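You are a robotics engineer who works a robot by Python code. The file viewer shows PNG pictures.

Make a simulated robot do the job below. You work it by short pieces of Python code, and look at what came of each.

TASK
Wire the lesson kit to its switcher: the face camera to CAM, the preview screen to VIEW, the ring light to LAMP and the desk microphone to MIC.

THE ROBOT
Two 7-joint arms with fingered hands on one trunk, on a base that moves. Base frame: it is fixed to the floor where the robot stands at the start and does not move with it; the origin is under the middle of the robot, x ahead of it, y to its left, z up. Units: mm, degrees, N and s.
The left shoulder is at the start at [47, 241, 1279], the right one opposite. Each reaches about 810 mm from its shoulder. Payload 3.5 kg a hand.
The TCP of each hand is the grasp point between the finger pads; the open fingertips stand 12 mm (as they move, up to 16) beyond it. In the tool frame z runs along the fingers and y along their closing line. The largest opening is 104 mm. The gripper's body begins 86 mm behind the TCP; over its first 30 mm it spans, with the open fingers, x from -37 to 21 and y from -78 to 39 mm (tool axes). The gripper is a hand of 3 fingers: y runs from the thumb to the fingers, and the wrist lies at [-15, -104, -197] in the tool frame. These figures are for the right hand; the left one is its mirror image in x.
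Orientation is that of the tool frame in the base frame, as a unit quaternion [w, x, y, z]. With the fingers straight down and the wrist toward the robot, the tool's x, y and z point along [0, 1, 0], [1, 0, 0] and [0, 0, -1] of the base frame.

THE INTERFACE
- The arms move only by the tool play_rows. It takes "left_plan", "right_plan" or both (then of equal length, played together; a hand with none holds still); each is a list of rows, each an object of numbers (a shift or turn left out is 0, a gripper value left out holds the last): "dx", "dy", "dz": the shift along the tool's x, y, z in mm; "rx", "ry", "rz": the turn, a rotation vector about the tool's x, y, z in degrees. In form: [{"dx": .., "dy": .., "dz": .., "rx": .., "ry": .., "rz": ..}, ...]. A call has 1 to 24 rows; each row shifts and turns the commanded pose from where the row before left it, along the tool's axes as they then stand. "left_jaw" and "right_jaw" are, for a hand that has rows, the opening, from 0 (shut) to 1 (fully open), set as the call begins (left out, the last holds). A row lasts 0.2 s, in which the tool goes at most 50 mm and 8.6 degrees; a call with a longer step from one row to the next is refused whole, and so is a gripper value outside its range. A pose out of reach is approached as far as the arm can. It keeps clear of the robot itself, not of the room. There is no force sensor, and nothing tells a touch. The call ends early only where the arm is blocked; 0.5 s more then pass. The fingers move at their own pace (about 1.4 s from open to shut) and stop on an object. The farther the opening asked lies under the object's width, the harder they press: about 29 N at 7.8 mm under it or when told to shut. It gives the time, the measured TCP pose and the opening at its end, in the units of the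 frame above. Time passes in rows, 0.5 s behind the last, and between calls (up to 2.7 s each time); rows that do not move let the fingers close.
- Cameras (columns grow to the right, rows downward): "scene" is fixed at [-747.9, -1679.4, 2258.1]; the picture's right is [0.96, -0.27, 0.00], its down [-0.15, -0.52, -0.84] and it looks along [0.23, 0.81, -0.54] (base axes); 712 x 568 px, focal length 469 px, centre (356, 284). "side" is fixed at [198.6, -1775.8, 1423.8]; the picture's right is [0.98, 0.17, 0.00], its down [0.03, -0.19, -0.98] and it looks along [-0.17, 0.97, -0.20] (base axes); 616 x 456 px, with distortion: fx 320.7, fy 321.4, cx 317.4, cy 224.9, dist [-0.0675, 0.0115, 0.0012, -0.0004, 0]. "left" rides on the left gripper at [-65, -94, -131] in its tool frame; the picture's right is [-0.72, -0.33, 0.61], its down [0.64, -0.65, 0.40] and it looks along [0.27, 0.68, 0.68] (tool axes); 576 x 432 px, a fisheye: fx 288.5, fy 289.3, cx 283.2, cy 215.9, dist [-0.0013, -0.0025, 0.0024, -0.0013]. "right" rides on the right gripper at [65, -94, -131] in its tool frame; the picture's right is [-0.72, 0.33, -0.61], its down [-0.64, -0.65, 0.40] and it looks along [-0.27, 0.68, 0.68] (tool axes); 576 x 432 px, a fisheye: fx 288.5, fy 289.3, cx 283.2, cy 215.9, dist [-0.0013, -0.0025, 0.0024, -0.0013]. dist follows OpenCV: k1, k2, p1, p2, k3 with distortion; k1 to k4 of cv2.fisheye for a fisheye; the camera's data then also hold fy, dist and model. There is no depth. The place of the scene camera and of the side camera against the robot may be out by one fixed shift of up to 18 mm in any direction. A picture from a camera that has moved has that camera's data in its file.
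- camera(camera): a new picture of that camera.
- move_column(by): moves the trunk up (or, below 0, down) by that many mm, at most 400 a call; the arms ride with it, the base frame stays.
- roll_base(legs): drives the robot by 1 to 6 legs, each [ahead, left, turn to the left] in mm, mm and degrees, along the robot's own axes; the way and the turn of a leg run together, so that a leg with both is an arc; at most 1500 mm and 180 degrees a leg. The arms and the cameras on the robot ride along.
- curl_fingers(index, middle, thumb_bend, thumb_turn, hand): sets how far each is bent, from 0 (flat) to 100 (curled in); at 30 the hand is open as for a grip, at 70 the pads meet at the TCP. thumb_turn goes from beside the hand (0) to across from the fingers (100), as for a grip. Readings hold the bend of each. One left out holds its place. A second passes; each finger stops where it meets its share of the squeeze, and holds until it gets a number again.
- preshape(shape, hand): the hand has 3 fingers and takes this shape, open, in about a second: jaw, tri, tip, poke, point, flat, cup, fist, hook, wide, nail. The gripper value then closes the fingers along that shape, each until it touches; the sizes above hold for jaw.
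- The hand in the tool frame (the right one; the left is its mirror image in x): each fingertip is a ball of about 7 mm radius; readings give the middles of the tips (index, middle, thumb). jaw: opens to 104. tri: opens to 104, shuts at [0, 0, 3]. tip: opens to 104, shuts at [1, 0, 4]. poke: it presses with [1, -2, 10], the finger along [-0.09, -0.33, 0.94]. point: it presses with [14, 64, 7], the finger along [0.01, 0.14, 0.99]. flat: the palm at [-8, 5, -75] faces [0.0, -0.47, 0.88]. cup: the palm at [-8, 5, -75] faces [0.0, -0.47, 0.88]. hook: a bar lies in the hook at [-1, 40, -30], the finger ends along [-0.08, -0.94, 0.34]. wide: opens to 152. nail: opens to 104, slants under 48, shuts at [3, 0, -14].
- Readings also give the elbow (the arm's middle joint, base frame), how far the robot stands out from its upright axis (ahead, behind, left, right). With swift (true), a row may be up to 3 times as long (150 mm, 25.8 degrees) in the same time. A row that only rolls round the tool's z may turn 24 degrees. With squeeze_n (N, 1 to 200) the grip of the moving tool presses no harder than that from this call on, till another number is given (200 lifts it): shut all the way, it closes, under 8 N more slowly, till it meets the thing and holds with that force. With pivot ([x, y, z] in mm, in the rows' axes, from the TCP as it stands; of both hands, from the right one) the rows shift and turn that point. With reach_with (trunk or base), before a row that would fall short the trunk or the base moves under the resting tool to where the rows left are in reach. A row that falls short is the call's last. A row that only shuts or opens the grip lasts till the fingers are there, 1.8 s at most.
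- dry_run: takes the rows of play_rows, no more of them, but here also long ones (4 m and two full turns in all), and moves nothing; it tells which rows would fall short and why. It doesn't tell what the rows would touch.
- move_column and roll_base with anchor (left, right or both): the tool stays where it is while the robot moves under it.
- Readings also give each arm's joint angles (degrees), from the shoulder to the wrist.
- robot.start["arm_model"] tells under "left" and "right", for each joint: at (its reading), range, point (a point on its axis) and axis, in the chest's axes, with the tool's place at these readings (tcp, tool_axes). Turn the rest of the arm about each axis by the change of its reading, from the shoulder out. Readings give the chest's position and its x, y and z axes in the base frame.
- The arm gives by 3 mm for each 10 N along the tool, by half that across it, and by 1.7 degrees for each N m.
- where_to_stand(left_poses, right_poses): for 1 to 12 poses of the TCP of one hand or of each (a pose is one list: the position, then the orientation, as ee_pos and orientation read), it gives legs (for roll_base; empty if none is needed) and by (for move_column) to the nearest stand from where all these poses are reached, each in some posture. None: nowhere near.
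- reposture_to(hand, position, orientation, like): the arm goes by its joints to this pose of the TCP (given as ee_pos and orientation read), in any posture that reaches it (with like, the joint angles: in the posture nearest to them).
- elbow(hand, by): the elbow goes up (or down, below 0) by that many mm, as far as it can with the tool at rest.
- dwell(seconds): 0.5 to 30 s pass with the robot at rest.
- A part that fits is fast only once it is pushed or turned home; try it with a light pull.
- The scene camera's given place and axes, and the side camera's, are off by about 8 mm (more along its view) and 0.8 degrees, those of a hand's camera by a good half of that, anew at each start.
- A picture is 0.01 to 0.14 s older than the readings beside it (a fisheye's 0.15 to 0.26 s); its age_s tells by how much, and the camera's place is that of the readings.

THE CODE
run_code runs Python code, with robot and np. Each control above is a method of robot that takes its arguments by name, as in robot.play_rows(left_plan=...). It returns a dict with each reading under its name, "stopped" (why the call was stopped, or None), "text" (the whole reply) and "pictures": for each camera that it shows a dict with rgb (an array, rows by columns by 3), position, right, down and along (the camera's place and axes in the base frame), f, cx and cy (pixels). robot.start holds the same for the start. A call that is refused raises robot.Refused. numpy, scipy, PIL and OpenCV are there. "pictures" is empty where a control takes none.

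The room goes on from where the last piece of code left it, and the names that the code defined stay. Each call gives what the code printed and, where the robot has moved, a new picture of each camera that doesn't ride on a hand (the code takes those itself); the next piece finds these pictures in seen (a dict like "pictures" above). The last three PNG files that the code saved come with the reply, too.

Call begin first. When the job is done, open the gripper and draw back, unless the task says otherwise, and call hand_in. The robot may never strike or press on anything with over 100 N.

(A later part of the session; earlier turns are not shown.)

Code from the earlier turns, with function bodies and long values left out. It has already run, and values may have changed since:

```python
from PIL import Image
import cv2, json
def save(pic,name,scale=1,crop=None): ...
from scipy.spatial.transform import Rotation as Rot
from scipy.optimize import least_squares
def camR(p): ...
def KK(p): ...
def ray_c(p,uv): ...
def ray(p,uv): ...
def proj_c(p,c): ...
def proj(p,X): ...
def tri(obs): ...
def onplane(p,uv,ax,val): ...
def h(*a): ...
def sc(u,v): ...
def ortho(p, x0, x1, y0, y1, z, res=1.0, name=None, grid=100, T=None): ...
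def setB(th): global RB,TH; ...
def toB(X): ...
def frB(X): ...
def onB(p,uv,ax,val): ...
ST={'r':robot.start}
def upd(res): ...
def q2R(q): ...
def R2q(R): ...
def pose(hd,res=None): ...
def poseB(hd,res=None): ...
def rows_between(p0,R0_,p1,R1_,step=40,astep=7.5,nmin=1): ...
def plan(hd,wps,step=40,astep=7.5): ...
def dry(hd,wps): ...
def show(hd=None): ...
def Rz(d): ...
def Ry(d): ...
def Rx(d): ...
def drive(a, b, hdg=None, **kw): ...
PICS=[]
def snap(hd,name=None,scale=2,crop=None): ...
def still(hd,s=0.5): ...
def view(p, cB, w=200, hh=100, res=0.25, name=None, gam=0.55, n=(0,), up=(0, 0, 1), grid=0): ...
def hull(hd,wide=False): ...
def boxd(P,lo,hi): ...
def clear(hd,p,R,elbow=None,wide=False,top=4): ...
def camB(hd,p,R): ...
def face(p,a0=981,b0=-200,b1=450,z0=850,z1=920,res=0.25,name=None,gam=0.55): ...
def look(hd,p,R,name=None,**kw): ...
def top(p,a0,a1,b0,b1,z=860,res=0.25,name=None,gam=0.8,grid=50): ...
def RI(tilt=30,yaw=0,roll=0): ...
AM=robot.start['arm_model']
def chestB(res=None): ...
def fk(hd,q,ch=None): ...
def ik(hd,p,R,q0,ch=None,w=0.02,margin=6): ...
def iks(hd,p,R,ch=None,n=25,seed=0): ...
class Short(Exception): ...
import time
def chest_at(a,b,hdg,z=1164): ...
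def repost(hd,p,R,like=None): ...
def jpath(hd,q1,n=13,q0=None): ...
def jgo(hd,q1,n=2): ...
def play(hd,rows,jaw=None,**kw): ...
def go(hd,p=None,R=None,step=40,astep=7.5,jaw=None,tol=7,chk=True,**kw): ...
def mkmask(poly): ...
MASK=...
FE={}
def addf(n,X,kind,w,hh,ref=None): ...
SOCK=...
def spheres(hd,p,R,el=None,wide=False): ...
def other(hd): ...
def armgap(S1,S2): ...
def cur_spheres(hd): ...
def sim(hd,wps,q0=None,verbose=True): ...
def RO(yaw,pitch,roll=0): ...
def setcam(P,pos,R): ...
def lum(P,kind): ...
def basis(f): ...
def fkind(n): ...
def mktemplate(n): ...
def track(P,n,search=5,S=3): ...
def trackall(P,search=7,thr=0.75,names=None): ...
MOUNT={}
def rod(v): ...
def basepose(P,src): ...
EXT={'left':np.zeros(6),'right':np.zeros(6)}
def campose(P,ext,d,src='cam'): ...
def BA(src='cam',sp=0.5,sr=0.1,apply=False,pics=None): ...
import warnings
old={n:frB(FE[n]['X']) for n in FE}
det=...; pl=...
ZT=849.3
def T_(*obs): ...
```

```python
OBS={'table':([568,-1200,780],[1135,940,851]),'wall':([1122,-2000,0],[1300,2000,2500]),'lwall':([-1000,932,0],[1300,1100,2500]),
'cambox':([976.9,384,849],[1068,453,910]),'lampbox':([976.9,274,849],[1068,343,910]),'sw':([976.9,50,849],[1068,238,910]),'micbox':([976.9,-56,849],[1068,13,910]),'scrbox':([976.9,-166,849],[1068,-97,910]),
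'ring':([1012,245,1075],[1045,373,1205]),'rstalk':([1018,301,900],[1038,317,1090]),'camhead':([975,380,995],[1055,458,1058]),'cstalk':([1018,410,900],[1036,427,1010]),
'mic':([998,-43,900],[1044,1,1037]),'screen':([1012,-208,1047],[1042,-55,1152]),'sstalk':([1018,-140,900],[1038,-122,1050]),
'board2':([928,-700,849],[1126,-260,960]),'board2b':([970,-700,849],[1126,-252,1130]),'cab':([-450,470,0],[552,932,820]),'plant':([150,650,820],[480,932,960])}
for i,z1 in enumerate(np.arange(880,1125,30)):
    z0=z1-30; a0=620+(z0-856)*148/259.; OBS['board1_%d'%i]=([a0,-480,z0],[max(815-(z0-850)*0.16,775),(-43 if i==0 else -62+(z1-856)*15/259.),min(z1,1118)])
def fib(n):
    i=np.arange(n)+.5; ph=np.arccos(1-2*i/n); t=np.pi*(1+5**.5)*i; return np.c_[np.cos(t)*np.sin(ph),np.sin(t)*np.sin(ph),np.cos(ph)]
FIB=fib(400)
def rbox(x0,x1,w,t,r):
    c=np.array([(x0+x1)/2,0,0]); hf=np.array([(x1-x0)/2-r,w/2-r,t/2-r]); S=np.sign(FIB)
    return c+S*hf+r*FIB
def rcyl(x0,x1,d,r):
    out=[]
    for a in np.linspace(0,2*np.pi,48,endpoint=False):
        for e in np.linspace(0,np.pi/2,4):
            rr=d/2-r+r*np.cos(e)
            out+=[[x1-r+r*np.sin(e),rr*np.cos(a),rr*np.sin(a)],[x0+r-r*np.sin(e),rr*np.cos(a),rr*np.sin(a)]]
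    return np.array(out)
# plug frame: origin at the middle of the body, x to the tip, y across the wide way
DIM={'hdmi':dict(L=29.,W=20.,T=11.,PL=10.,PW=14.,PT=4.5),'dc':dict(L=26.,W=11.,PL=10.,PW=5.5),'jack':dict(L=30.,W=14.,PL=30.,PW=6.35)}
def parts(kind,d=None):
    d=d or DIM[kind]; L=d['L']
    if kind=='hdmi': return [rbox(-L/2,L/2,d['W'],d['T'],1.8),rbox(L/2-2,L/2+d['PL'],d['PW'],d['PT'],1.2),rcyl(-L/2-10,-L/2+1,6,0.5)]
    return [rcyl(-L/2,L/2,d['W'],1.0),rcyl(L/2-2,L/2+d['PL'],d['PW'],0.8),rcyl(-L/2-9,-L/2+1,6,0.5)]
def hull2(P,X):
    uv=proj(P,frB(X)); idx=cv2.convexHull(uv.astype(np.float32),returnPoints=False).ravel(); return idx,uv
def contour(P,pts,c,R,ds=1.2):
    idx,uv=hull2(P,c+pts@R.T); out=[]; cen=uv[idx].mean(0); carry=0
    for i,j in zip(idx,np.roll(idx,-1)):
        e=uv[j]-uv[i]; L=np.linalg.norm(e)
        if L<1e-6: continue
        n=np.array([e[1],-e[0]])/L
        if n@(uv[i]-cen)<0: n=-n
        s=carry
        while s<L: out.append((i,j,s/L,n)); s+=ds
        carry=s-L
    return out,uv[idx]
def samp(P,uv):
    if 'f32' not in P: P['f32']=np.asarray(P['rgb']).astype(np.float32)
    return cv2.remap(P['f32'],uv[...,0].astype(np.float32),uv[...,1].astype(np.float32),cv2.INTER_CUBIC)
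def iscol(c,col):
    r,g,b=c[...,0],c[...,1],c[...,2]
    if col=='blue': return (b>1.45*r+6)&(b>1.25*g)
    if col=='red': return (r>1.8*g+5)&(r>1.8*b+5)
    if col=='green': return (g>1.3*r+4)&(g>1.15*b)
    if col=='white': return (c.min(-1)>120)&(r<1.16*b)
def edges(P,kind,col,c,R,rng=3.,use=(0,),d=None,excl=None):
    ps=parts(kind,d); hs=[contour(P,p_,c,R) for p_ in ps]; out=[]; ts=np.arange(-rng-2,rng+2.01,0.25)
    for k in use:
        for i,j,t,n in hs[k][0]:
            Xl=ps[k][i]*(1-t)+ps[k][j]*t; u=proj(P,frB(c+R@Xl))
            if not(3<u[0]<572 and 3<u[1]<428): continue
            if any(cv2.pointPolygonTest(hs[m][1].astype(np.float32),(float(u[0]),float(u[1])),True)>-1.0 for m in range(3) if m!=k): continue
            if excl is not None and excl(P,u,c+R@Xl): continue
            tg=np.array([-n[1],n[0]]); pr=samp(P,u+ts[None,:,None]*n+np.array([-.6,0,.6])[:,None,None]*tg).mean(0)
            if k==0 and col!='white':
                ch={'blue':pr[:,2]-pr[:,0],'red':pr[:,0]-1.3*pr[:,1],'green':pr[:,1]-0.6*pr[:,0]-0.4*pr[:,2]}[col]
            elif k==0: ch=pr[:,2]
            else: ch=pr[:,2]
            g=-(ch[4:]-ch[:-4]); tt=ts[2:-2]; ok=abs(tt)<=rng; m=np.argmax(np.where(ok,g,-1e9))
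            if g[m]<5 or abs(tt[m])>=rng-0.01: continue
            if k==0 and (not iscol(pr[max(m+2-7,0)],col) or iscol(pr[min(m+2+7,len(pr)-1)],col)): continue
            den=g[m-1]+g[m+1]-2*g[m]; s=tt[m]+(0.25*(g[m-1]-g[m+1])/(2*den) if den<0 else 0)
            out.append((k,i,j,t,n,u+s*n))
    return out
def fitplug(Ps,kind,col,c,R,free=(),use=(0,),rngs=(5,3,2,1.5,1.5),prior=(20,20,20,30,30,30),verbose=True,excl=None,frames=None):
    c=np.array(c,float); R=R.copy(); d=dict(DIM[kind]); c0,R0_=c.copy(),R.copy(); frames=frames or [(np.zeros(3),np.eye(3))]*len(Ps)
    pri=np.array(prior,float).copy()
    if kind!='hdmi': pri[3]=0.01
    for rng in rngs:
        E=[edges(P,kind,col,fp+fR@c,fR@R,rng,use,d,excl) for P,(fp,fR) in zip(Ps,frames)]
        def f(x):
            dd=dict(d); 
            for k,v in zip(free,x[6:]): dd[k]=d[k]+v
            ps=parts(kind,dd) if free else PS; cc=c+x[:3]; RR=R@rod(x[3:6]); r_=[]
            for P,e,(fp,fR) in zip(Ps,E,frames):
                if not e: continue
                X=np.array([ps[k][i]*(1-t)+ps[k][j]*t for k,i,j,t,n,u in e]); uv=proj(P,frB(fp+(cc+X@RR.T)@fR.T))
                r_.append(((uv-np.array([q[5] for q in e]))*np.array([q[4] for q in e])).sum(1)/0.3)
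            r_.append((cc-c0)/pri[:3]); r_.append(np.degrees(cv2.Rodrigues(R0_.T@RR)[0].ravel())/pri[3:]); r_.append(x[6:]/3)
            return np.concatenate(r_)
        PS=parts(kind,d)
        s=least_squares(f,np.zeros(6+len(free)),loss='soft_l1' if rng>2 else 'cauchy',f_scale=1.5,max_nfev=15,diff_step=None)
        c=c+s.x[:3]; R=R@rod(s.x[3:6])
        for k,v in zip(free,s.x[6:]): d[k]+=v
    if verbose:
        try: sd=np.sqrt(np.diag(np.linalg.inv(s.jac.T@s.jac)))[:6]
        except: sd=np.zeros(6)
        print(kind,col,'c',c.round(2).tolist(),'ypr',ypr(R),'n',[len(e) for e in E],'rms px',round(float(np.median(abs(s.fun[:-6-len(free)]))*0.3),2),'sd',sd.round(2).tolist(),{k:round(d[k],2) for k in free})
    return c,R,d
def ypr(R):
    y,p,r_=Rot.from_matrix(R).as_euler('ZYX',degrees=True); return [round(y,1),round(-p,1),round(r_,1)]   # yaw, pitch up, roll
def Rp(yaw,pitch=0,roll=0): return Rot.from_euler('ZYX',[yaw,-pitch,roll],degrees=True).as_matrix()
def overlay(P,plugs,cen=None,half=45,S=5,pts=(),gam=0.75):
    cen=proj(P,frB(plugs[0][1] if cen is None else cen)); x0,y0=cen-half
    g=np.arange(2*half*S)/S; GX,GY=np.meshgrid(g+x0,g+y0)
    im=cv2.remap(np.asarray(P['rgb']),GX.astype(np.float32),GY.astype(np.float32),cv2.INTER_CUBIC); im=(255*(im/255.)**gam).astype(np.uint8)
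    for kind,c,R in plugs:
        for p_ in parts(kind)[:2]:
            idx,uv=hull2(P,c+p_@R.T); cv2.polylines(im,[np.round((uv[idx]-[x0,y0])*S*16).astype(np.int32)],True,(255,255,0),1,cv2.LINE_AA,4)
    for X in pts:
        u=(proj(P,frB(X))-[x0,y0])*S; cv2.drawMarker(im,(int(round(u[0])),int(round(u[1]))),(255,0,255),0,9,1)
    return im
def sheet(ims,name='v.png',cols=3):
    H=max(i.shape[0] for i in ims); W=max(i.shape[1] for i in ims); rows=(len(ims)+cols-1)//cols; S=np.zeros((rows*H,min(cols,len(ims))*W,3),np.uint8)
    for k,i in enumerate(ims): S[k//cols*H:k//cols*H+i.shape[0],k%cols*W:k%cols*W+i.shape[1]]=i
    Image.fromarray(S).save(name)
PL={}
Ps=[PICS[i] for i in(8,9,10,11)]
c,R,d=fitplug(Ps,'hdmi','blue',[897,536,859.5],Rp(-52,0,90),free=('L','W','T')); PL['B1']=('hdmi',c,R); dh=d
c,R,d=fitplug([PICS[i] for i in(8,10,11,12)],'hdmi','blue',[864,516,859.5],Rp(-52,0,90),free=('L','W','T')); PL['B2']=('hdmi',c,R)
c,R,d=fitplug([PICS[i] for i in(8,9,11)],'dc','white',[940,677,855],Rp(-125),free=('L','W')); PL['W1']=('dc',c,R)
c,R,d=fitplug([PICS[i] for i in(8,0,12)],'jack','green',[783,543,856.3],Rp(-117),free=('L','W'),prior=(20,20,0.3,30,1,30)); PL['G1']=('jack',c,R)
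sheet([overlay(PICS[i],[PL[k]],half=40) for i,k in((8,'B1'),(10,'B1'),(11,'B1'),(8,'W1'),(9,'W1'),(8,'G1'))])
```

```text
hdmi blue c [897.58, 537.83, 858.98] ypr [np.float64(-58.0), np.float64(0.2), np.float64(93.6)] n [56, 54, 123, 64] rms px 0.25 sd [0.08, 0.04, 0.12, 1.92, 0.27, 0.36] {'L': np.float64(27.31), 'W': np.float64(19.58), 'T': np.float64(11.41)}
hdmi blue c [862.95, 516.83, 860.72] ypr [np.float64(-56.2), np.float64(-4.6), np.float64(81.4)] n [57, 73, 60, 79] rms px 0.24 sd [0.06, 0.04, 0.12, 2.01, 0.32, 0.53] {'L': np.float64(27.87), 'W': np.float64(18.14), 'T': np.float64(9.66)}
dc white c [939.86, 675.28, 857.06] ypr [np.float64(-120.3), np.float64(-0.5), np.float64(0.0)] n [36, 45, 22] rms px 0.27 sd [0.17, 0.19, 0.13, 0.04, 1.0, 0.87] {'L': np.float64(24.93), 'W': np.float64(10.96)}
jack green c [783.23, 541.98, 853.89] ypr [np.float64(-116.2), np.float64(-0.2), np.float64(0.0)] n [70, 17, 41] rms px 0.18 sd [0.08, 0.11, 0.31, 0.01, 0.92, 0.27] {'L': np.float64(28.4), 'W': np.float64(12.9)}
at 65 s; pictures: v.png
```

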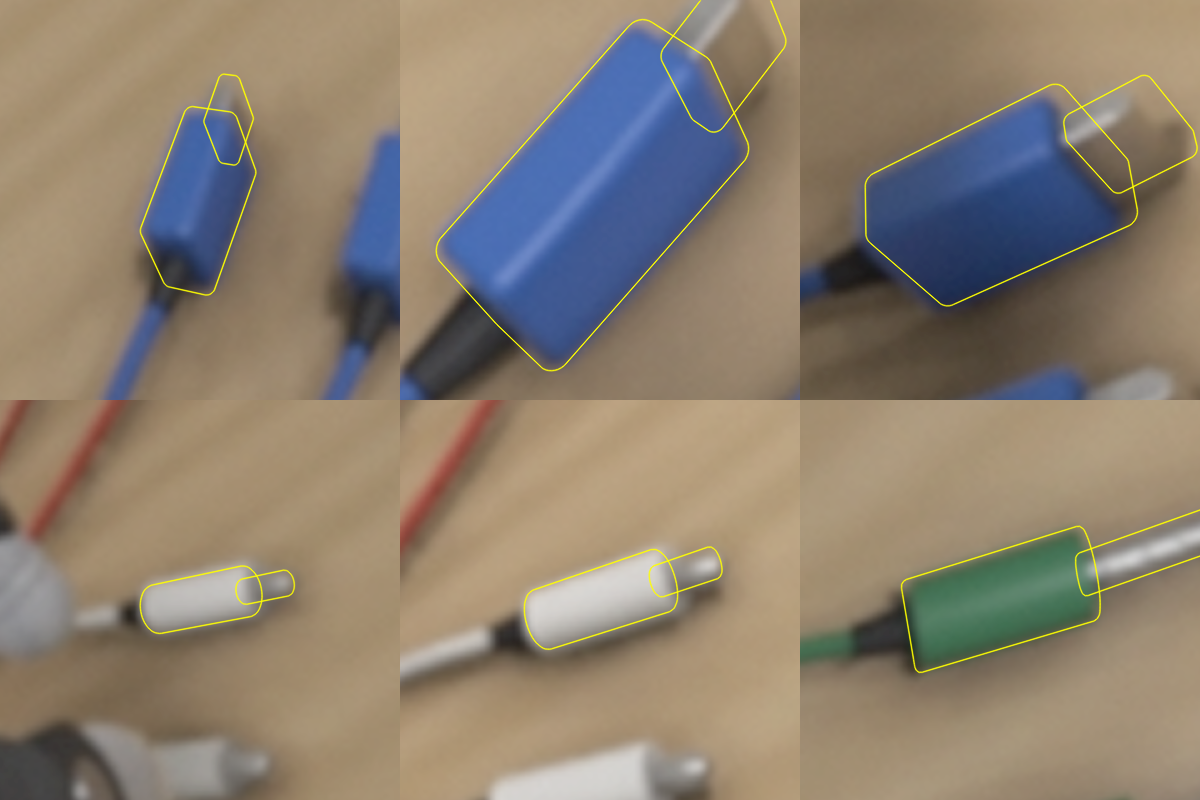

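```python
DIM['hdmi'].update(L=28.,W=19.6,T=11.); DIM['dc'].update(L=25.5,W=11.2); DIM['jack'].update(L=29.,W=13.)
def ypr(R):
    y,p,r_=Rot.from_matrix(R).as_euler('ZYX',degrees=True); return [round(float(y),1),round(float(-p),1),round(float(r_),1)]
NOFEAT=set()
def localize(P,verbose=True):
    P['d']=np.zeros(6); setcam(P,*campose(P,EXT[P['hand']],P['d'],'avg'))
    ob=trackall(P,3,0.82,[n for n in FE if n not in NOFEAT and n not in('VIDEO','wVIDEO')]); 
    if ob:
        ns=list(ob); X=frB(np.array([FE[n]['X'] for n in ns])); U=np.array([ob[n][0] for n in ns]); sg=np.array([0.7 if n.startswith('slot') else 0.25 if n.startswith('btn') else 0.15 for n in ns])
        def f(d):
            pos,R=campose(P,EXT[P['hand']],d,'avg'); return np.r_[((proj_c(P,(X-pos)@R)-U)/sg[:,None]).ravel(),d[:3]/0.4,d[3:]/0.05]
        s=least_squares(f,np.zeros(6),loss='soft_l1',f_scale=2); P['d']=s.x; setcam(P,*campose(P,EXT[P['hand']],s.x,'avg'))
        if verbose: print(' loc',P['id'],ns,'d',s.x.round(2).tolist(),'res',round(float(np.median(abs(s.fun[:-6]*np.repeat(sg,2)))),2))
    ex=EXT[P['hand']]; m=MOUNT[P['hand']]; Rc=camR(P)@rod(ex[3:]).T; pos=P['position']-Rc@ex[:3]; Rt=Rc@m[1].T
    P['T']=(toB(pos-Rt@m[0]),RB.T@Rt)
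    return P
def snap(hd,name=None,scale=2,crop=None,loc=True,verbose=True):
    res=robot.camera(camera=hd); p=dict(res['pictures'][hd])
    p['hand']=hd; p['tp'],p['tR']=pose(hd); p['id']=len(PICS); p['base']=ST['r']['robot x, y, heading']; p['raw']=(np.array(p['position'],float),camR(p).copy())
    p['tips']=np.array(ST['r'][hd+'_fingertips']); PICS.append(p); localize(p,verbose)
    if name: save(p,name,scale,crop)
    return p
def fine(hd,d=(0,0,0),rv=(0,0,0),about=None,step=10,astep=4,jaw=None,pad=0,**kw):
    p,R=poseB(hd); dR=rod(rv); p1=p+np.array(d,float)
    if about is not None: p1=np.array(about)+dR@(p-about)+d
    rows=rows_between(p,R,p1,dR@R,step,astep)+[{}]*pad
    return play(hd,rows,jaw,**kw)
def tips(hd,T=None):
    p,R=T or poseB(hd); return p+np.array(ST['r'][hd+'_fingertips'])@R.T
W=[([863,517,930],RI(20,-56)),([863,517,875],RI(20,-56))]
sim('left',W)
go('left',*W[0],jaw=0.45); still('left'); P=snap('left','l.png'); show('left'); print(ST['r']['left_fingertips'],P['T'][0])
```

```text
[863. 517. 930.] err 0.0 q [ 76.  71. -64.  69. -59. 104.  42.] el [ 641.  640. 1123.] worst [('table', (86, 11)), ('camhead', (106, 3))] end [('table', (86, 11)), ('camhead', (106, 3))] armgap 598
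[863. 517. 875.] err 0.0 q [ 70.  69. -66.  66. -60.  99.  37.] el [ 643.  634. 1106.] worst [('table', (31, 11)), ('camhead', (106, 3))] end [('table', (31, 11)), ('camhead', (106, 3))] armgap 628
 loc 20 ['wOUT'] d [-0.68, 0.06, -0.1, 0.01, 0.02, -0.04] res 0.04
left B [863.  514.4 928.6] x [0.523, -0.779, 0.347] y [-0.83, -0.557, 0.002] z [0.192, -0.289, -0.938] w 45.2 J [77.6, 71.6, -67.1, 70.0, -57.4, 103.1, 42.6] elbow [ 640.2  642.5 1125.1]
t 66.8 baseB [326.  185.9] hdg -13.7 chest [ 383.4  172.8 1162.2] tilt 9.5 [-258.0, 496.0]
[[0.0, 30.1, 3.4], [9.7, -3.8, -46.5], [0.6, -31.0, 3.2]] [861.8 514.  928.9]
at 67 s; pictures: scene, side, l.png
```

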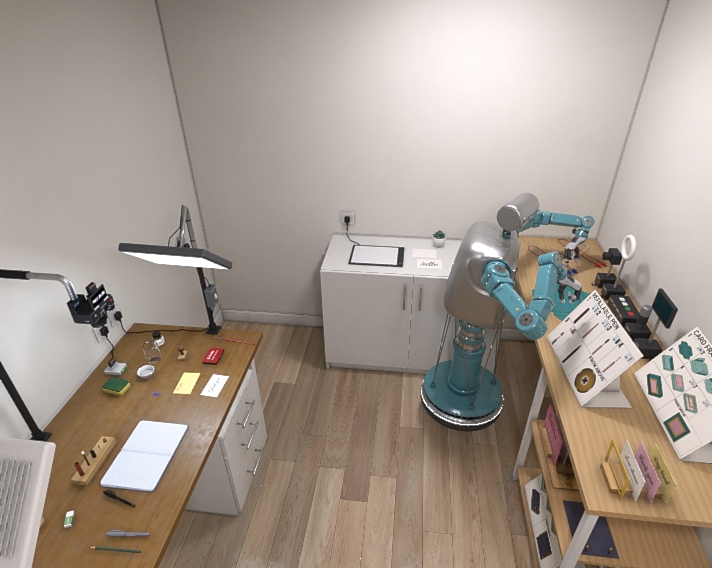

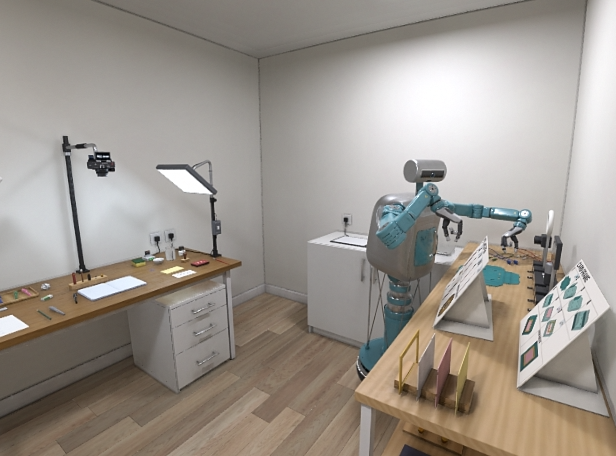

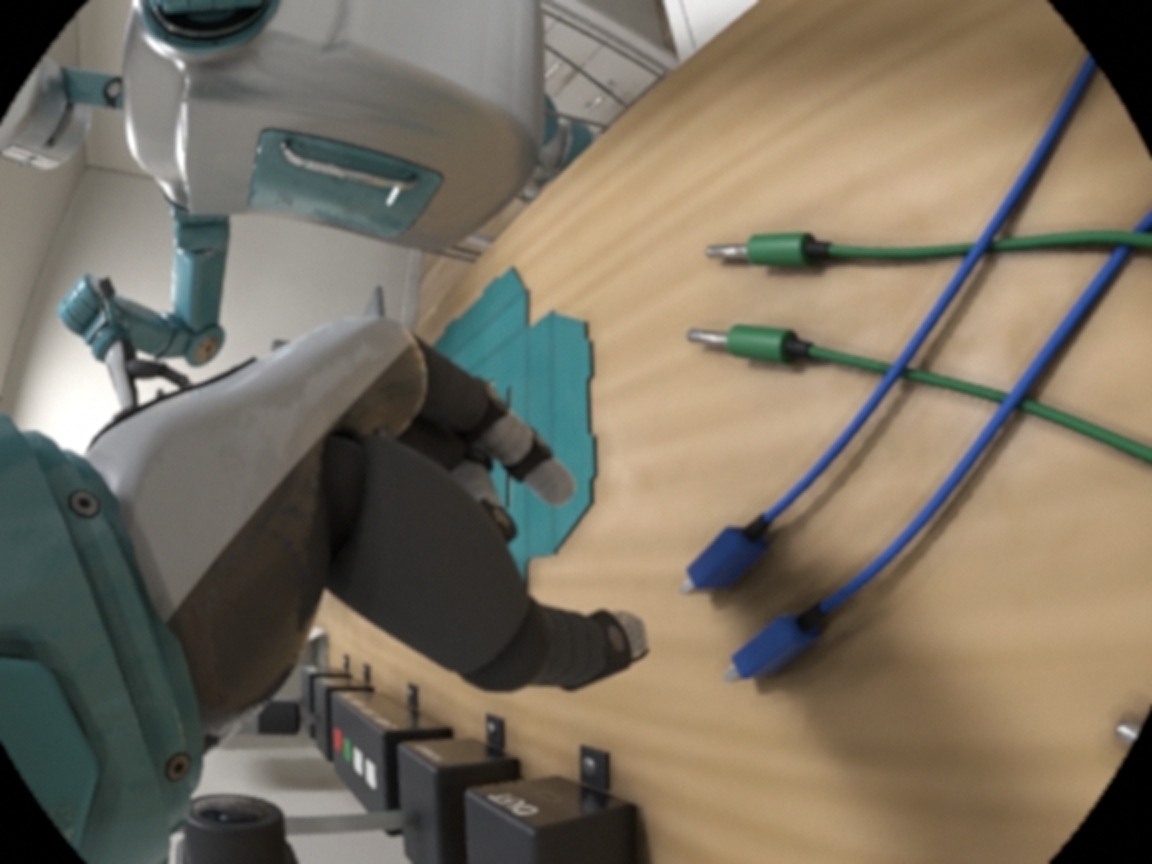

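```python
def fz(P,c,half=60,S=4,gam=0.8,pts=()): return overlay(P,[],cen=np.array(c,float),half=half,S=S,gam=gam,pts=pts)
c,R,_=fitplug([PICS[i] for i in(8,11,12,20)],'hdmi','blue',PL['B2'][1],Rp(-56,0,90),prior=(5,5,.5,2,10,2))
Rg=RI(20,-56); yt=Rg[:,1]
tgt=np.array([c[0],c[1],871])+15*yt
go('left',tgt+[0,0,22],Rg); P1=snap('left'); fine('left',tgt-P1['T'][0]); still('left'); P2=snap('left'); print(P2['T'][0]-tgt,tips('left',P2['T']))
fine('left',yt*9,step=3); still('left'); P3=snap('left')
fine('left',yt*9,step=3); still('left'); P4=snap('left')
sheet([fz(P,c,pts=tips('left',P['T'])) for P in(P1,P2,P3,P4)],cols=2)
```

```text
hdmi blue c [863.59, 516.28, 858.87] ypr [-57.8, -0.3, 88.6] n [59, 77, 52, 69] rms px 0.34 sd [0.06, 0.07, 0.05, 0.25, 0.23, 0.37] {}
 loc 21 ['wOUT', 'wPOWER'] d [0.23, 0.1, -0.03, 0.0, -0.0, 0.0] res 0.06
 loc 22 ['wPOWER'] d [0.2, -0.04, 0.12, -0.01, -0.0, 0.02] res 0.03
[-0.3  0.4 -1.4] [[826.6 490.6 866.4]
 [850.2 515.9 916.7]
 [877.5 524.3 866.9]]
 loc 23 ['wPOWER', 'wLAMP'] d [-0.07, 0.01, 0.35, -0.07, 0.01, -0.02] res 0.1
 loc 24 ['wPOWER', 'wLAMP'] d [0.07, 0.05, 0.01, -0.02, 0.01, 0.0] res 0.1
at 72 s; pictures: scene, side, v.png
```

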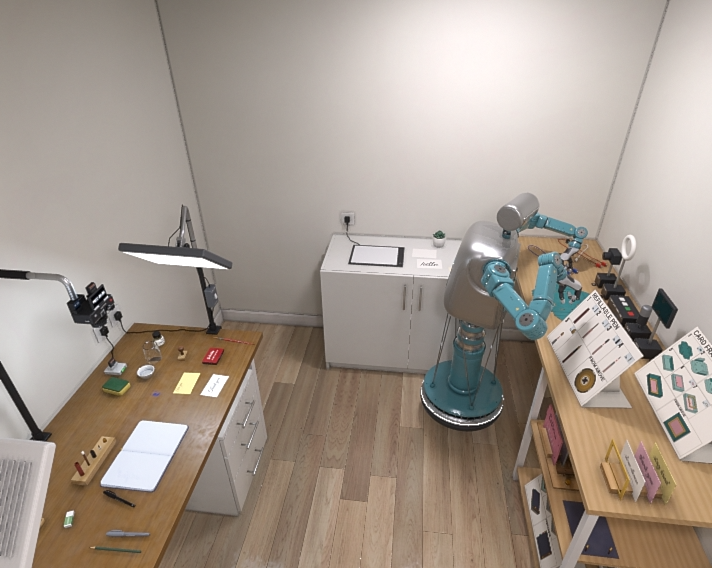

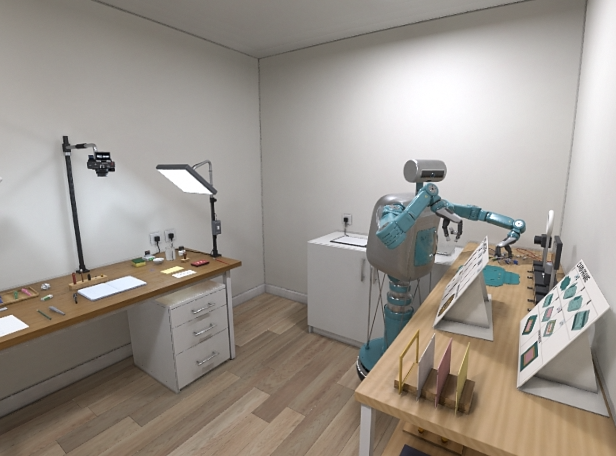

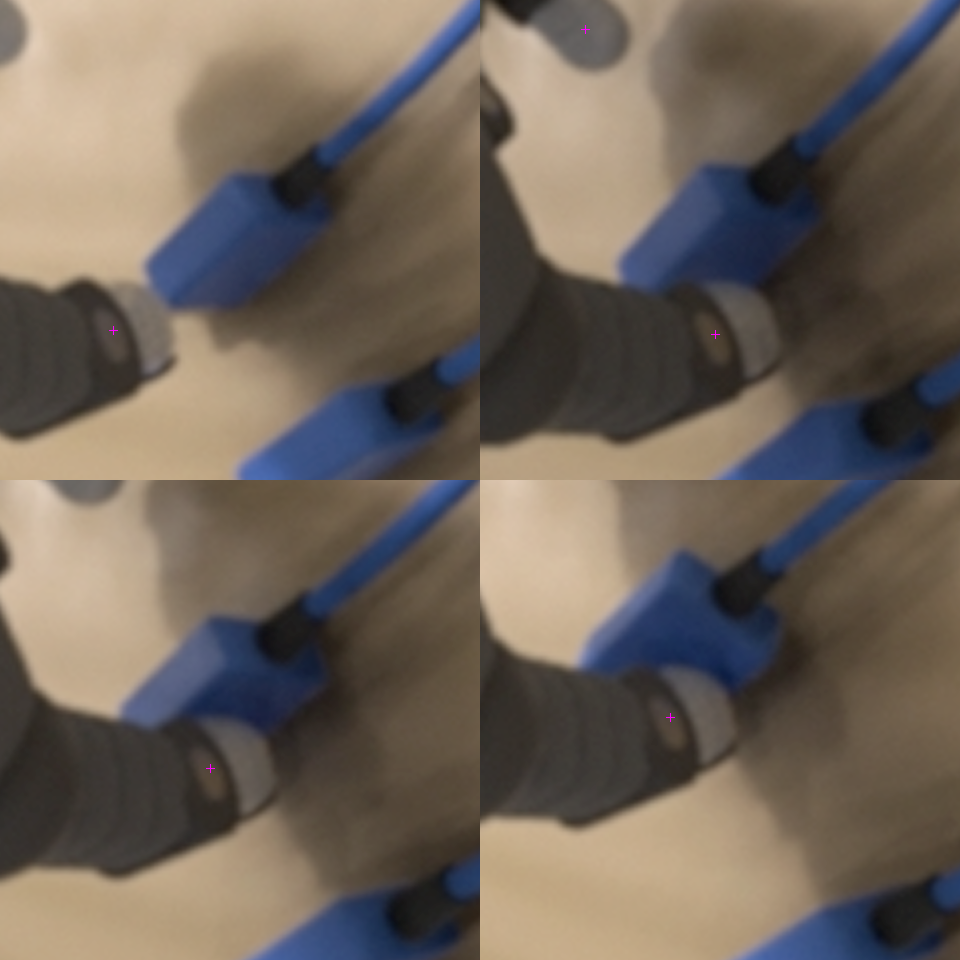

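```python
def best_fit(Ps,kind,col,c,Rs,**kw):
    return [fitplug(Ps,kind,col,c,R,**kw) for R in Rs]
for roll in(30,50,70): fitplug([P4],'hdmi','blue',np.r_[(c+yt*11)[:2],858.5],Rp(-58,0,90+roll),prior=(5,5,.7,30,2,5))
fine('left',yt*5+[0,0,-2],step=3); still('left'); P5=snap('left')
fine('left',[0,0,30],step=10); still('left',1); P6=snap('left','l.png')
sheet([fz(P,c) for P in(P5,P6)],cols=2)
```

```text
hdmi blue c [853.13, 508.9, 861.26] ypr [-59.1, 2.0, 128.2] n [45] rms px 0.13 sd [0.11, 0.56, 0.52, 1.03, 1.16, 0.41] {}
hdmi blue c [853.14, 509.2, 861.54] ypr [-59.5, 1.5, 128.4] n [46] rms px 0.13 sd [0.11, 0.54, 0.49, 0.92, 1.24, 0.37] {}
hdmi blue c [853.25, 508.02, 860.35] ypr [-56.8, 4.3, 171.5] n [29] rms px 0.12 sd [0.09, 0.6, 0.52, 1.74, 1.41, 0.69] {}
 loc 25 ['wPOWER', 'wLAMP', 'wCAM'] d [-0.14, 0.03, -0.24, 0.01, 0.01, 0.01] res 0.16
 loc 26 ['wPOWER', 'wLAMP'] d [0.18, 0.11, -0.22, 0.01, 0.0, 0.01] res 0.09
at 76 s; pictures: scene, side, l.png, v.png
```

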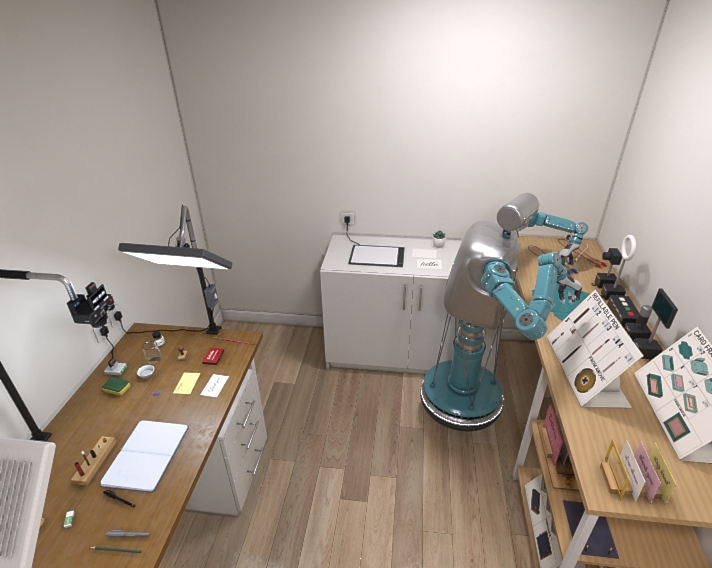

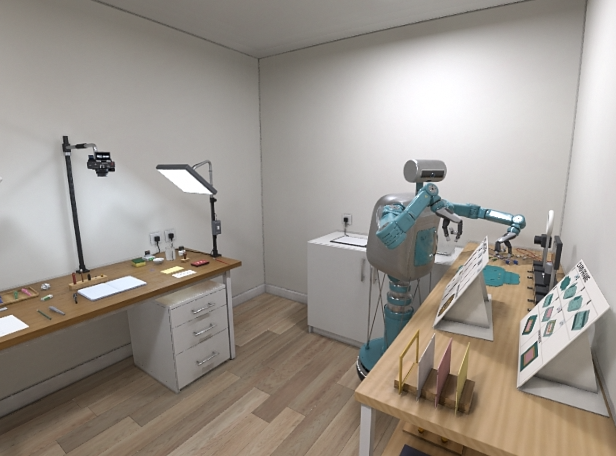

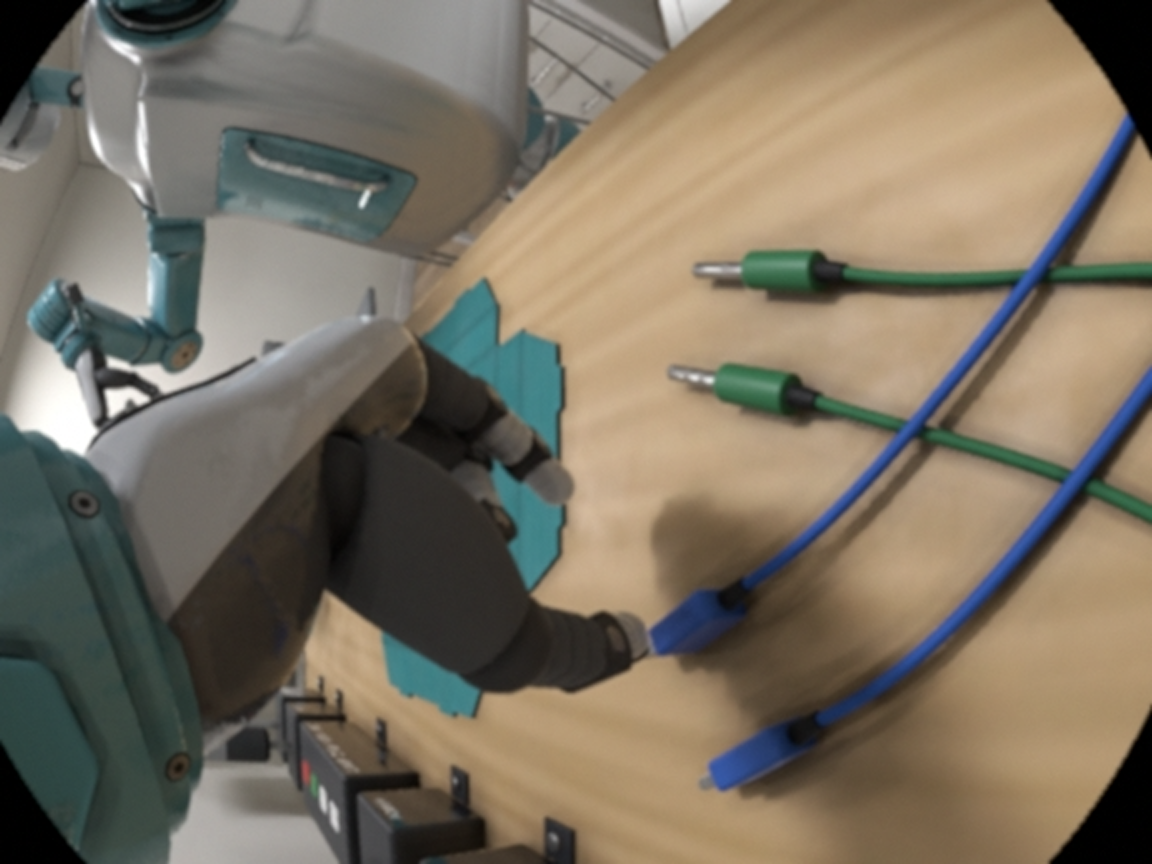

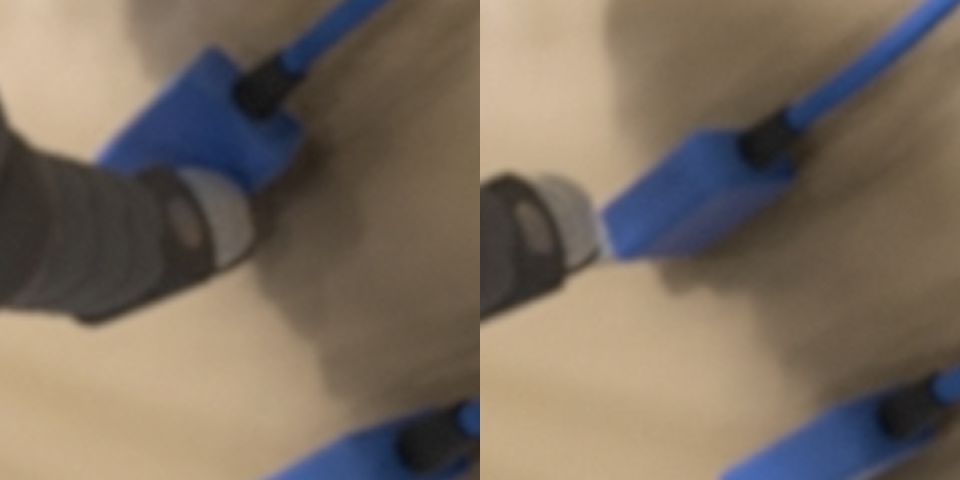

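```python
go('left',[850,470,950],RI(30,-30))
def curl(hd='left',**kw):
    res=upd(robot.curl_fingers(hand=hd,**kw)); print(kw,'->',res[hd+'_bend'],res[hd+'_fingertips'],res[hd+'_width'],res[hd+'_shape']); return res
print(ST['r']['left_bend'])
ims=[]
for m in(60,68,72,76,80):
    curl(middle=m); P=snap('left',verbose=False); ims.append(fz(P,P['T'][0],half=70,S=3,pts=tips('left',P['T'])))
curl(index=58,thumb_bend=55); P=snap('left',verbose=False); ims.append(fz(P,P['T'][0],half=70,S=3,pts=tips('left',P['T'])))
sheet(ims)
```

```text
[52.0, 93.0, 51.0, 100.0]
{'middle': 60} -> [51.0, 77.0, 51.0, 100.0] [[-1.3, 30.9, 3.9], [9.8, 6.0, -17.8], [-0.5, -31.8, 3.1]] 47.1 fingers
{'middle': 68} -> [52.0, 71.0, 55.0, 100.0] [[-0.6, 30.4, 4.0], [11.5, 7.3, 0.9], [-0.5, -31.8, 3.1]] 47.1 fingers
{'middle': 72} -> [52.0, 72.0, 55.0, 100.0] [[0.0, 29.9, 4.1], [11.1, 2.7, -1.0], [-0.5, -31.8, 3.1]] 46.9 fingers
{'middle': 76} -> [52.0, 76.0, 55.0, 100.0] [[-1.4, 30.4, 3.8], [10.0, -4.0, -7.2], [-0.5, -31.8, 3.1]] 47.0 fingers
{'middle': 80} -> [52.0, 80.0, 51.0, 100.0] [[-1.4, 30.4, 3.8], [9.7, -9.7, -16.5], [-0.5, -31.8, 3.1]] 47.2 fingers
{'index': 58, 'thumb_bend': 55} -> [57.0, 80.0, 56.0, 100.0] [[-6.2, 25.1, 3.7], [9.7, -9.7, -16.5], [-1.4, -27.0, 2.3]] 36.9 fingers
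at 83 s; pictures: scene, side, v.png
```

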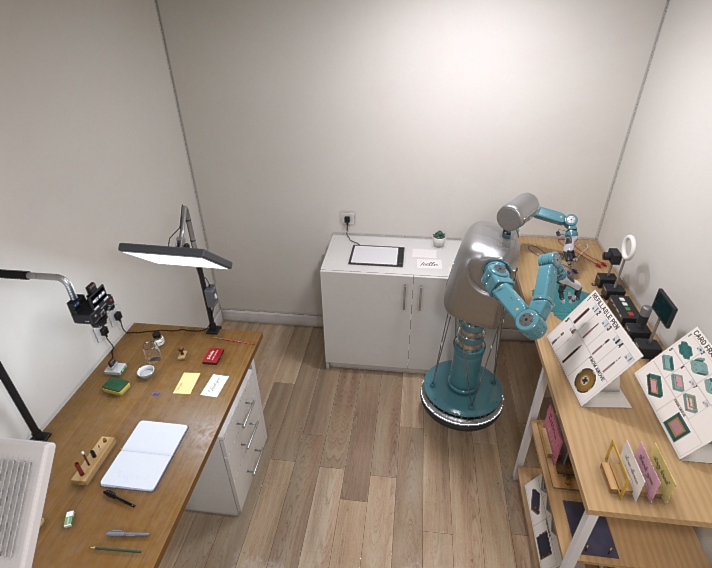

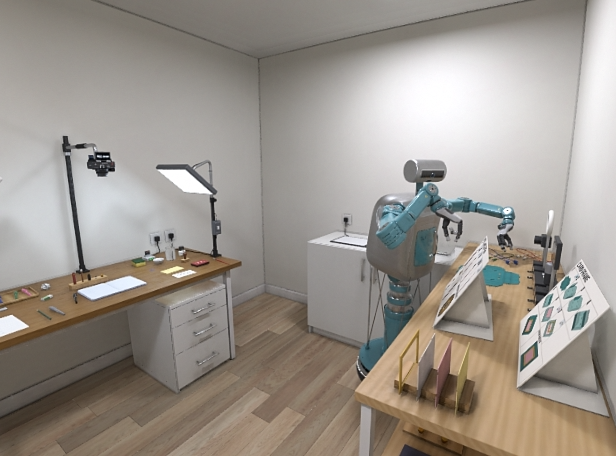

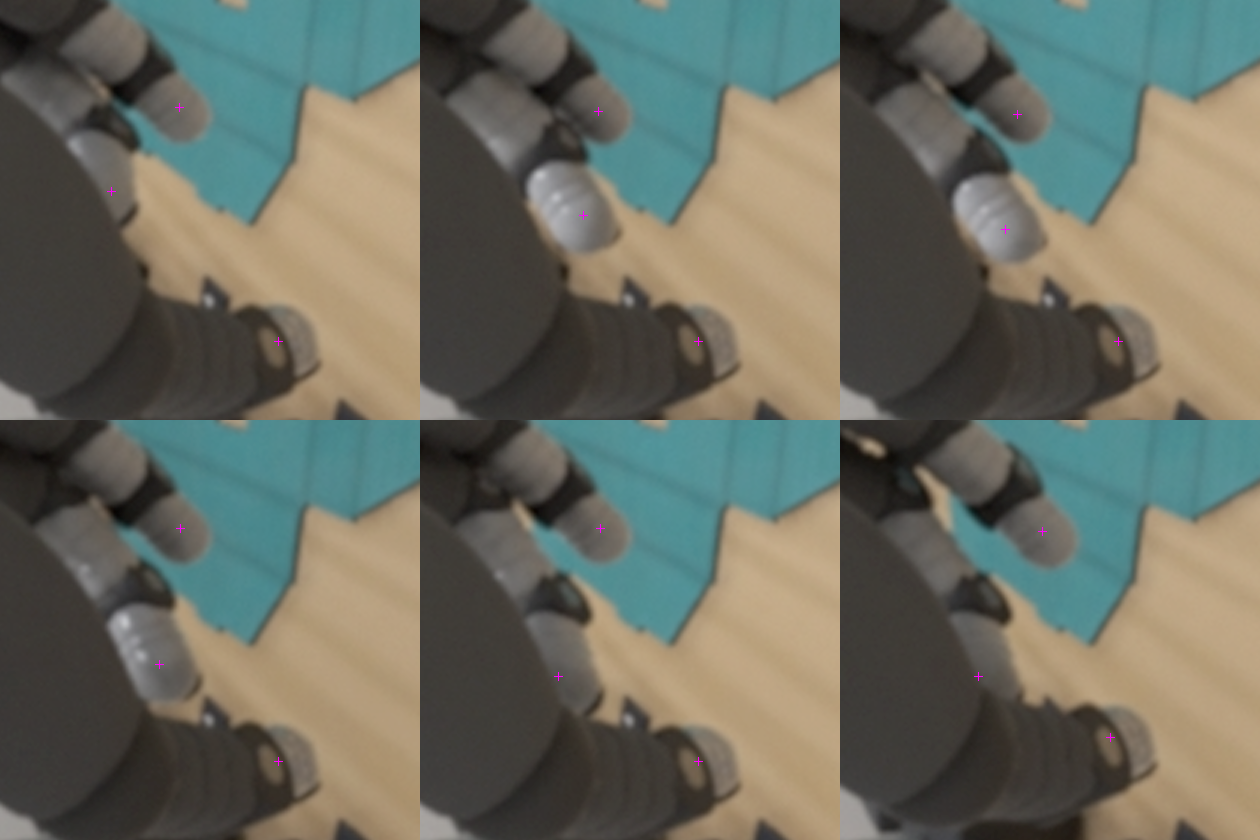

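```python
def fing(hd='left'):
    r_=ST['r']; print(r_[hd+'_shape'],r_[hd+'_bend'],r_[hd+'_fingertips'],r_[hd+'_width'])
play('left',[{}],jaw=0.24); fing(); still('left',1); fing()
res=upd(robot.preshape(shape='tip',hand='left')); fing()
play('left',[{}],jaw=0.24); fing()
curl(middle=73,thumb_bend=49); still('left',1.5); fing()
curl(thumb_bend=62); curl(middle=90); play('left',[{}],jaw=0.19); fing()
```

```text
tip [60.0, 93.0, 61.0, 100.0] [[0.3, 19.4, 4.2], [8.4, -2.7, -47.3], [0.1, -21.2, 2.6]] 23.1
tip [60.0, 93.0, 61.0, 100.0] [[-0.1, 19.2, 4.2], [8.4, -2.7, -47.3], [0.1, -21.2, 2.6]] 22.6
tip [33.0, 93.0, 33.0, 98.0] [[0.0, 54.0, 4.0], [8.4, -2.7, -47.3], [0.0, -54.1, 2.9]] 95.2
tip [62.0, 93.0, 62.0, 100.0] [[-0.2, 17.3, 3.9], [9.1, -2.8, -48.0], [-0.3, -18.8, 3.0]] 20.2
{'middle': 73, 'thumb_bend': 49} -> [60.0, 82.0, 50.0, 100.0] [[-0.4, 20.3, 4.1], [9.4, -6.8, -23.8], [1.5, -35.3, 3.0]] 39.4 fingers
fingers [60.0, 73.0, 53.0, 100.0] [[0.1, 18.5, 4.5], [11.4, 0.5, -1.1], [1.5, -35.3, 3.0]] 39.2
{'thumb_bend': 62} -> [60.0, 73.0, 62.0, 100.0] [[0.1, 18.5, 4.5], [11.4, 0.5, -1.1], [-0.4, -19.4, 3.2]] 23.1 fingers
{'middle': 90} -> [60.0, 85.0, 62.0, 100.0] [[-0.3, 19.8, 4.3], [10.5, -15.8, -27.0], [-1.1, -19.3, 3.1]] 23.4 fingers
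tip [61.0, 93.0, 63.0, 100.0] [[0.4, 17.7, 3.9], [9.1, -4.8, -45.8], [-0.3, -17.2, 2.7]] 18.9
at 94 s; pictures: scene, side
```

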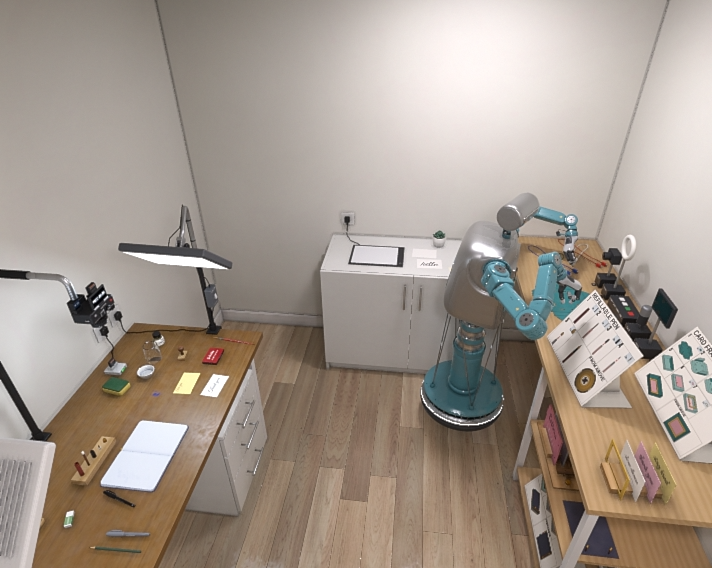

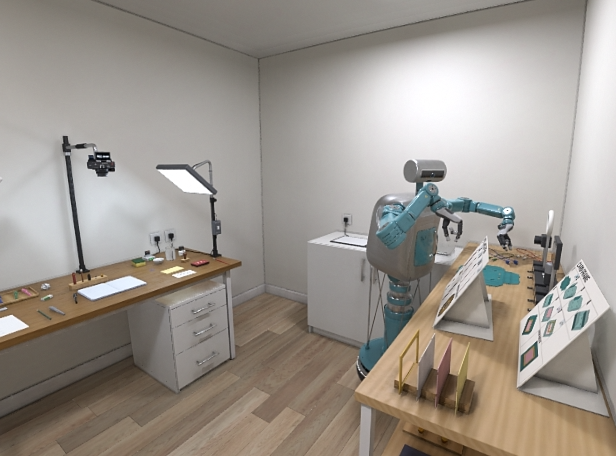

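```python
OL=np.array([v[0] for v in OBS.values()],float); OH=np.array([v[1] for v in OBS.values()],float)
def sdist(C,r_):
    d=np.maximum(OL[None]-C[:,None],C[:,None]-OH[None]); return (np.linalg.norm(np.maximum(d,0),axis=2)+np.minimum(d.max(2),0)).min(1)-r_
def SS(S): return np.array([c for c,_ in S]),np.array([r_ for _,r_ in S],float)
def fakecam(hd,p,R):
    m=MOUNT[hd]; pos=frB(p+R@m[0]); Rc=RB@R@m[1]; ex=EXT[hd]; P={k:PICS[18][k] for k in('f','fy','cx','cy','dist','model')}; P['hand']=hd; setcam(P,pos+Rc@ex[:3],Rc@rod(ex[3:])); return P
DM={}
for hd in MASK:
    m=np.pad(MASK[hd],300); DM[hd]=cv2.distanceTransform(m,cv2.DIST_L2,5)-cv2.distanceTransform(1-m,cv2.DIST_L2,5)
from scipy.ndimage import map_coordinates
def vis(P,X):
    u=proj(P,frB(X)); return float(map_coordinates(DM[P['hand']],[[u[1]+300],[u[0]+300]],order=1,mode='nearest')[0])
def obs_search(T,dirn,Sleft,ch=None,hd='right',n=12,q0=None,seed=0,clr=30,dmin=110):
    rg=np.array(AM[hd]['range']); rs=np.random.RandomState(seed); CL,rL=SS(Sleft); out=[]; dirn=np.array(dirn,float)/np.linalg.norm(dirn); T=np.array(T,float)
    def ev(q):
        p,R,pts,_=fk(hd,q,ch); S=spheres(hd,p,R,pts[3])+[(pts[1]+(pts[3]-pts[1])*t,60) for t in(.5,.75)]; C,r_=SS(S); P=fakecam(hd,p,R); v=toB(P['position'])-T; D=np.linalg.norm(v)
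        gap=(np.linalg.norm(C[:,None]-CL[None],axis=2)-r_[:,None]-rL[None]).min(1)
        return p,R,pts,sdist(C,r_),gap,v,D,vis(P,T)
    def f(q):
        p,R,pts,sd,gap,v,D,vs=ev(q)
        return np.r_[np.minimum(sd-clr,0),np.minimum(gap-35,0),max(D-dmin,0)*0.12,(v/D-dirn)*40,min(vs-35,0)*0.6,np.maximum(abs(q-rg.mean(1))-(rg[:,1]-rg[:,0])/2+15,0)*0.5]
    for i in range(n):
        qi=np.array([80,25,-70,100,20,-70,55.])+rs.randn(7)*[20,20,25,15,40,30,40] if q0 is None else np.array(q0)+rs.randn(7)*8*(i>0)
        s=least_squares(f,np.clip(qi,rg[:,0]+3,rg[:,1]-3),bounds=(rg[:,0]+2,rg[:,1]-2),max_nfev=40,diff_step=None)
        p,R,pts,sd,gap,v,D,vs=ev(s.x); out.append(dict(cost=s.cost,q=s.x,p=p,R=R,el=pts[3],clr=sd.min(),gap=gap.min(),v=v,D=D,vis=vs))
    out.sort(key=lambda o:o['cost'])
    for o in out[:3]: print(round(o['cost']),'q',o['q'].round(),'tcp',o['p'].round(),'z',o['R'][:,2].round(2).tolist(),'el',o['el'].round(),'clr',round(o['clr']),'gap',round(o['gap']),'v',o['v'].round(),'D',round(o['D']),'vis',round(o['vis']))
    return out
t0=time.time()
for base in [(326,186,-13.7),(335,186,0),(335,186,10)]:
    ch=chest_at(*base); print(base)
    for b in(418,166):
        pl_=np.array([945,b,880.]); ql=iks('left',pl_,RI(22),ch,n=8); ql=[x for x in ql if x[2][2]>1040]
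        if not ql: print('no left'); continue
        obs_search([968,b,879],[-0.45,-0.8,0.4],spheres('left',pl_,RI(22),ql[0][2]),ch,n=6)
print(time.time()-t0)
```

```text
(326, 186, -13.7)
219 q [  97.   -7. -105.   79.  -18.  -54.   59.] tcp [ 966.  242. 1056.] z [0.95, -0.13, -0.27] el [ 647.  -73. 1140.] clr 29 gap 144 v [-157. -198.  112.] D 277 vis 33
406 q [ 92.   3. -95.  97.  -4. -71.  65.] tcp [ 924.  180. 1034.] z [0.78, -0.15, -0.61] el [ 639. -122. 1119.] clr 27 gap 203 v [-211. -208.  144.] D 330 vis 33
440 q [100.   4. -98.  94.  32. -74.  77.] tcp [900. 132. 964.] z [0.34, -0.14, -0.93] el [ 640. -133. 1158.] clr 27 gap 227 v [-206. -223.  163.] D 344 vis 32
423 q [ 90.  33. -97. 122. -34. -58.  25.] tcp [ 872.   53. 1109.] z [0.96, -0.25, 0.1] el [ 569. -264. 1112.] clr 27 gap 115 v [-228. -156.  133.] D 307 vis 33
462 q [ 83.  21. -75. 112.   9. -57. -40.] tcp [ 917.   83. 1107.] z [0.97, -0.24, 0.04] el [ 598. -213. 1085.] clr 25 gap 70 v [-199. -158.  193.] D 319 vis 32
520 q [ 91.  28. -91. 117.  70. -79. 170.] tcp [750.  82. 908.] z [0.21, 0.7, -0.69] el [ 587. -243. 1120.] clr 26 gap 149 v [-194. -110.  195.] D 296 vis 30
(335, 186, 0)
128 q [ 107.   -1. -120.   85.  -27.  -50.   47.] tcp [ 965.  340. 1067.] z [0.99, 0.11, 0.09] el [ 713.  -26. 1187.] clr 29 gap 65 v [-113. -179.  108.] D 238 vis 30
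151 q [ 105.   -4. -119.   81.    8.  -61.   46.] tcp [988. 273. 985.] z [0.89, -0.3, -0.34] el [ 712.   -8. 1177.] clr 29 gap 69 v [-144. -176.   77.] D 240 vis 32
431 q [ 111.   17. -109.  109.   39.  -83.   98.] tcp [899. 149. 975.] z [0.32, -0.11, -0.94] el [ 705. -116. 1211.] clr 29 gap 211 v [-200. -198.  178.] D 333 vis 30
253 q [ 124.   21. -131.   86.   56.  -26.  -10.] tcp [1037.   63. 1010.] z [0.81, -0.34, -0.49] el [ 683. -142. 1266.] clr 25 gap 69 v [ -87. -157.  173.] D 249 vis 40
425 q [ 103.   45. -109.  135.   26.  -35.  -70.] tcp [802. 173. 997.] z [0.83, 0.56, -0.03] el [ 647. -247. 1165.] clr 27 gap 56 v [-212. -151.  161.] D 306 vis 100
457 q [ 92.  49. -97. 137. -25. -70.  18.] tcp [ 882.   58. 1116.] z [0.96, -0.28, 0.05] el [ 630. -263. 1130.] clr 25 gap 111 v [-226. -146.  149.] D 308 vis 33
(335, 186, 10)
58 q [ 107.    7. -123.   84.   13.   15.  -29.] tcp [827. 430. 938.] z [0.44, 0.87, -0.21] el [ 753.    0. 1185.] clr 29 gap 35 v [ -97. -150.   84.] D 197 vis 33
154 q [ 108.    2. -123.   88.   18.  -73.   32.] tcp [987. 274. 976.] z [0.87, -0.43, -0.24] el [ 748.   26. 1190.] clr 29 gap 48 v [-147. -172.   77.] D 239 vis 34
285 q [ 110.   22. -109.  105.   14.  -70.   49.] tcp [ 979.  240. 1049.] z [0.82, -0.25, -0.51] el [ 751.  -73. 1207.] clr 26 gap 144 v [-157. -193.  155.] D 293 vis 39
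13 q [ 44. -13.  17.  88.  23. -55. -97.] tcp [1077.  113.  950.] z [0.85, -0.1, -0.52] el [629.  55. 932.] clr 29 gap 35 v [ -53. -101.   61.] D 130 vis 34
205 q [ 123.   36. -134.   85.   76.  -18.    3.] tcp [1048.   76.  963.] z [0.49, -0.17, -0.86] el [ 720. -155. 1243.] clr 30 gap 84 v [ -71. -126.  154.] D 211 vis 104
237 q [ 123.   37. -129.   92.  144.  -58. -125.] tcp [858. 114. 933.] z [0.33, 0.23, -0.92] el [ 719. -156. 1245.] clr 27 gap 35 v [ -90. -175.  169.] D 259 vis 33
11.538120985031128
at 94 s; pictures: none, as the robot has not moved
```

```python
play('left',[{}],jaw=0.3)
W=[([800,640,960],RI(15,-20))]; sim('left',W)
go('left',*W[0]); still('left'); Pa=snap('left','l.png')
go('left',[760,700,960],RI(5,20)); still('left'); Pb=snap('left','r.png'); show('left')
sheet([top(P,600,960,470,940,853,0.7) for P in(Pa,Pb)],cols=2)
```

```text
[800. 640. 960.] err 0.0 q [ 67.  98. -64.  78. -45.  90.  58.] el [ 528.  696. 1177.] worst [('table', (107, 11)), ('camhead', (146, 11))] end [('table', (116, 11)), ('lwall', (130, 2))] armgap 607
 loc 33 ['slot6', 'slot7'] d [0.02, 0.02, -0.07, 0.01, -0.01, 0.0] res 0.19
 loc 34 ['wPOWER', 'wLAMP', 'wVIEW', 'wMIC', 'wMOUT', 'slot0', 'slot1', 'slot6', 'slot7', 'btn0'] d [0.03, -0.25, 0.32, -0.03, -0.04, 0.04] res 0.19
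left B [761.1 698.  959.7] x [0.937, 0.338, 0.088] y [0.339, -0.941, 0.001] z [0.083, 0.028, -0.996] w 29.1 J [63.4, 111.6, -72.4, 82.3, -36.2, 71.9, 81.8] elbow [ 469.9  698.7 1217.7]
t 99.3 baseB [326.  185.9] hdg -13.7 chest [ 384.6  171.4 1164.1] tilt 9.4 [-258.0, 496.0]
at 99 s; pictures: scene, side, l.png, r.png, v.png
```

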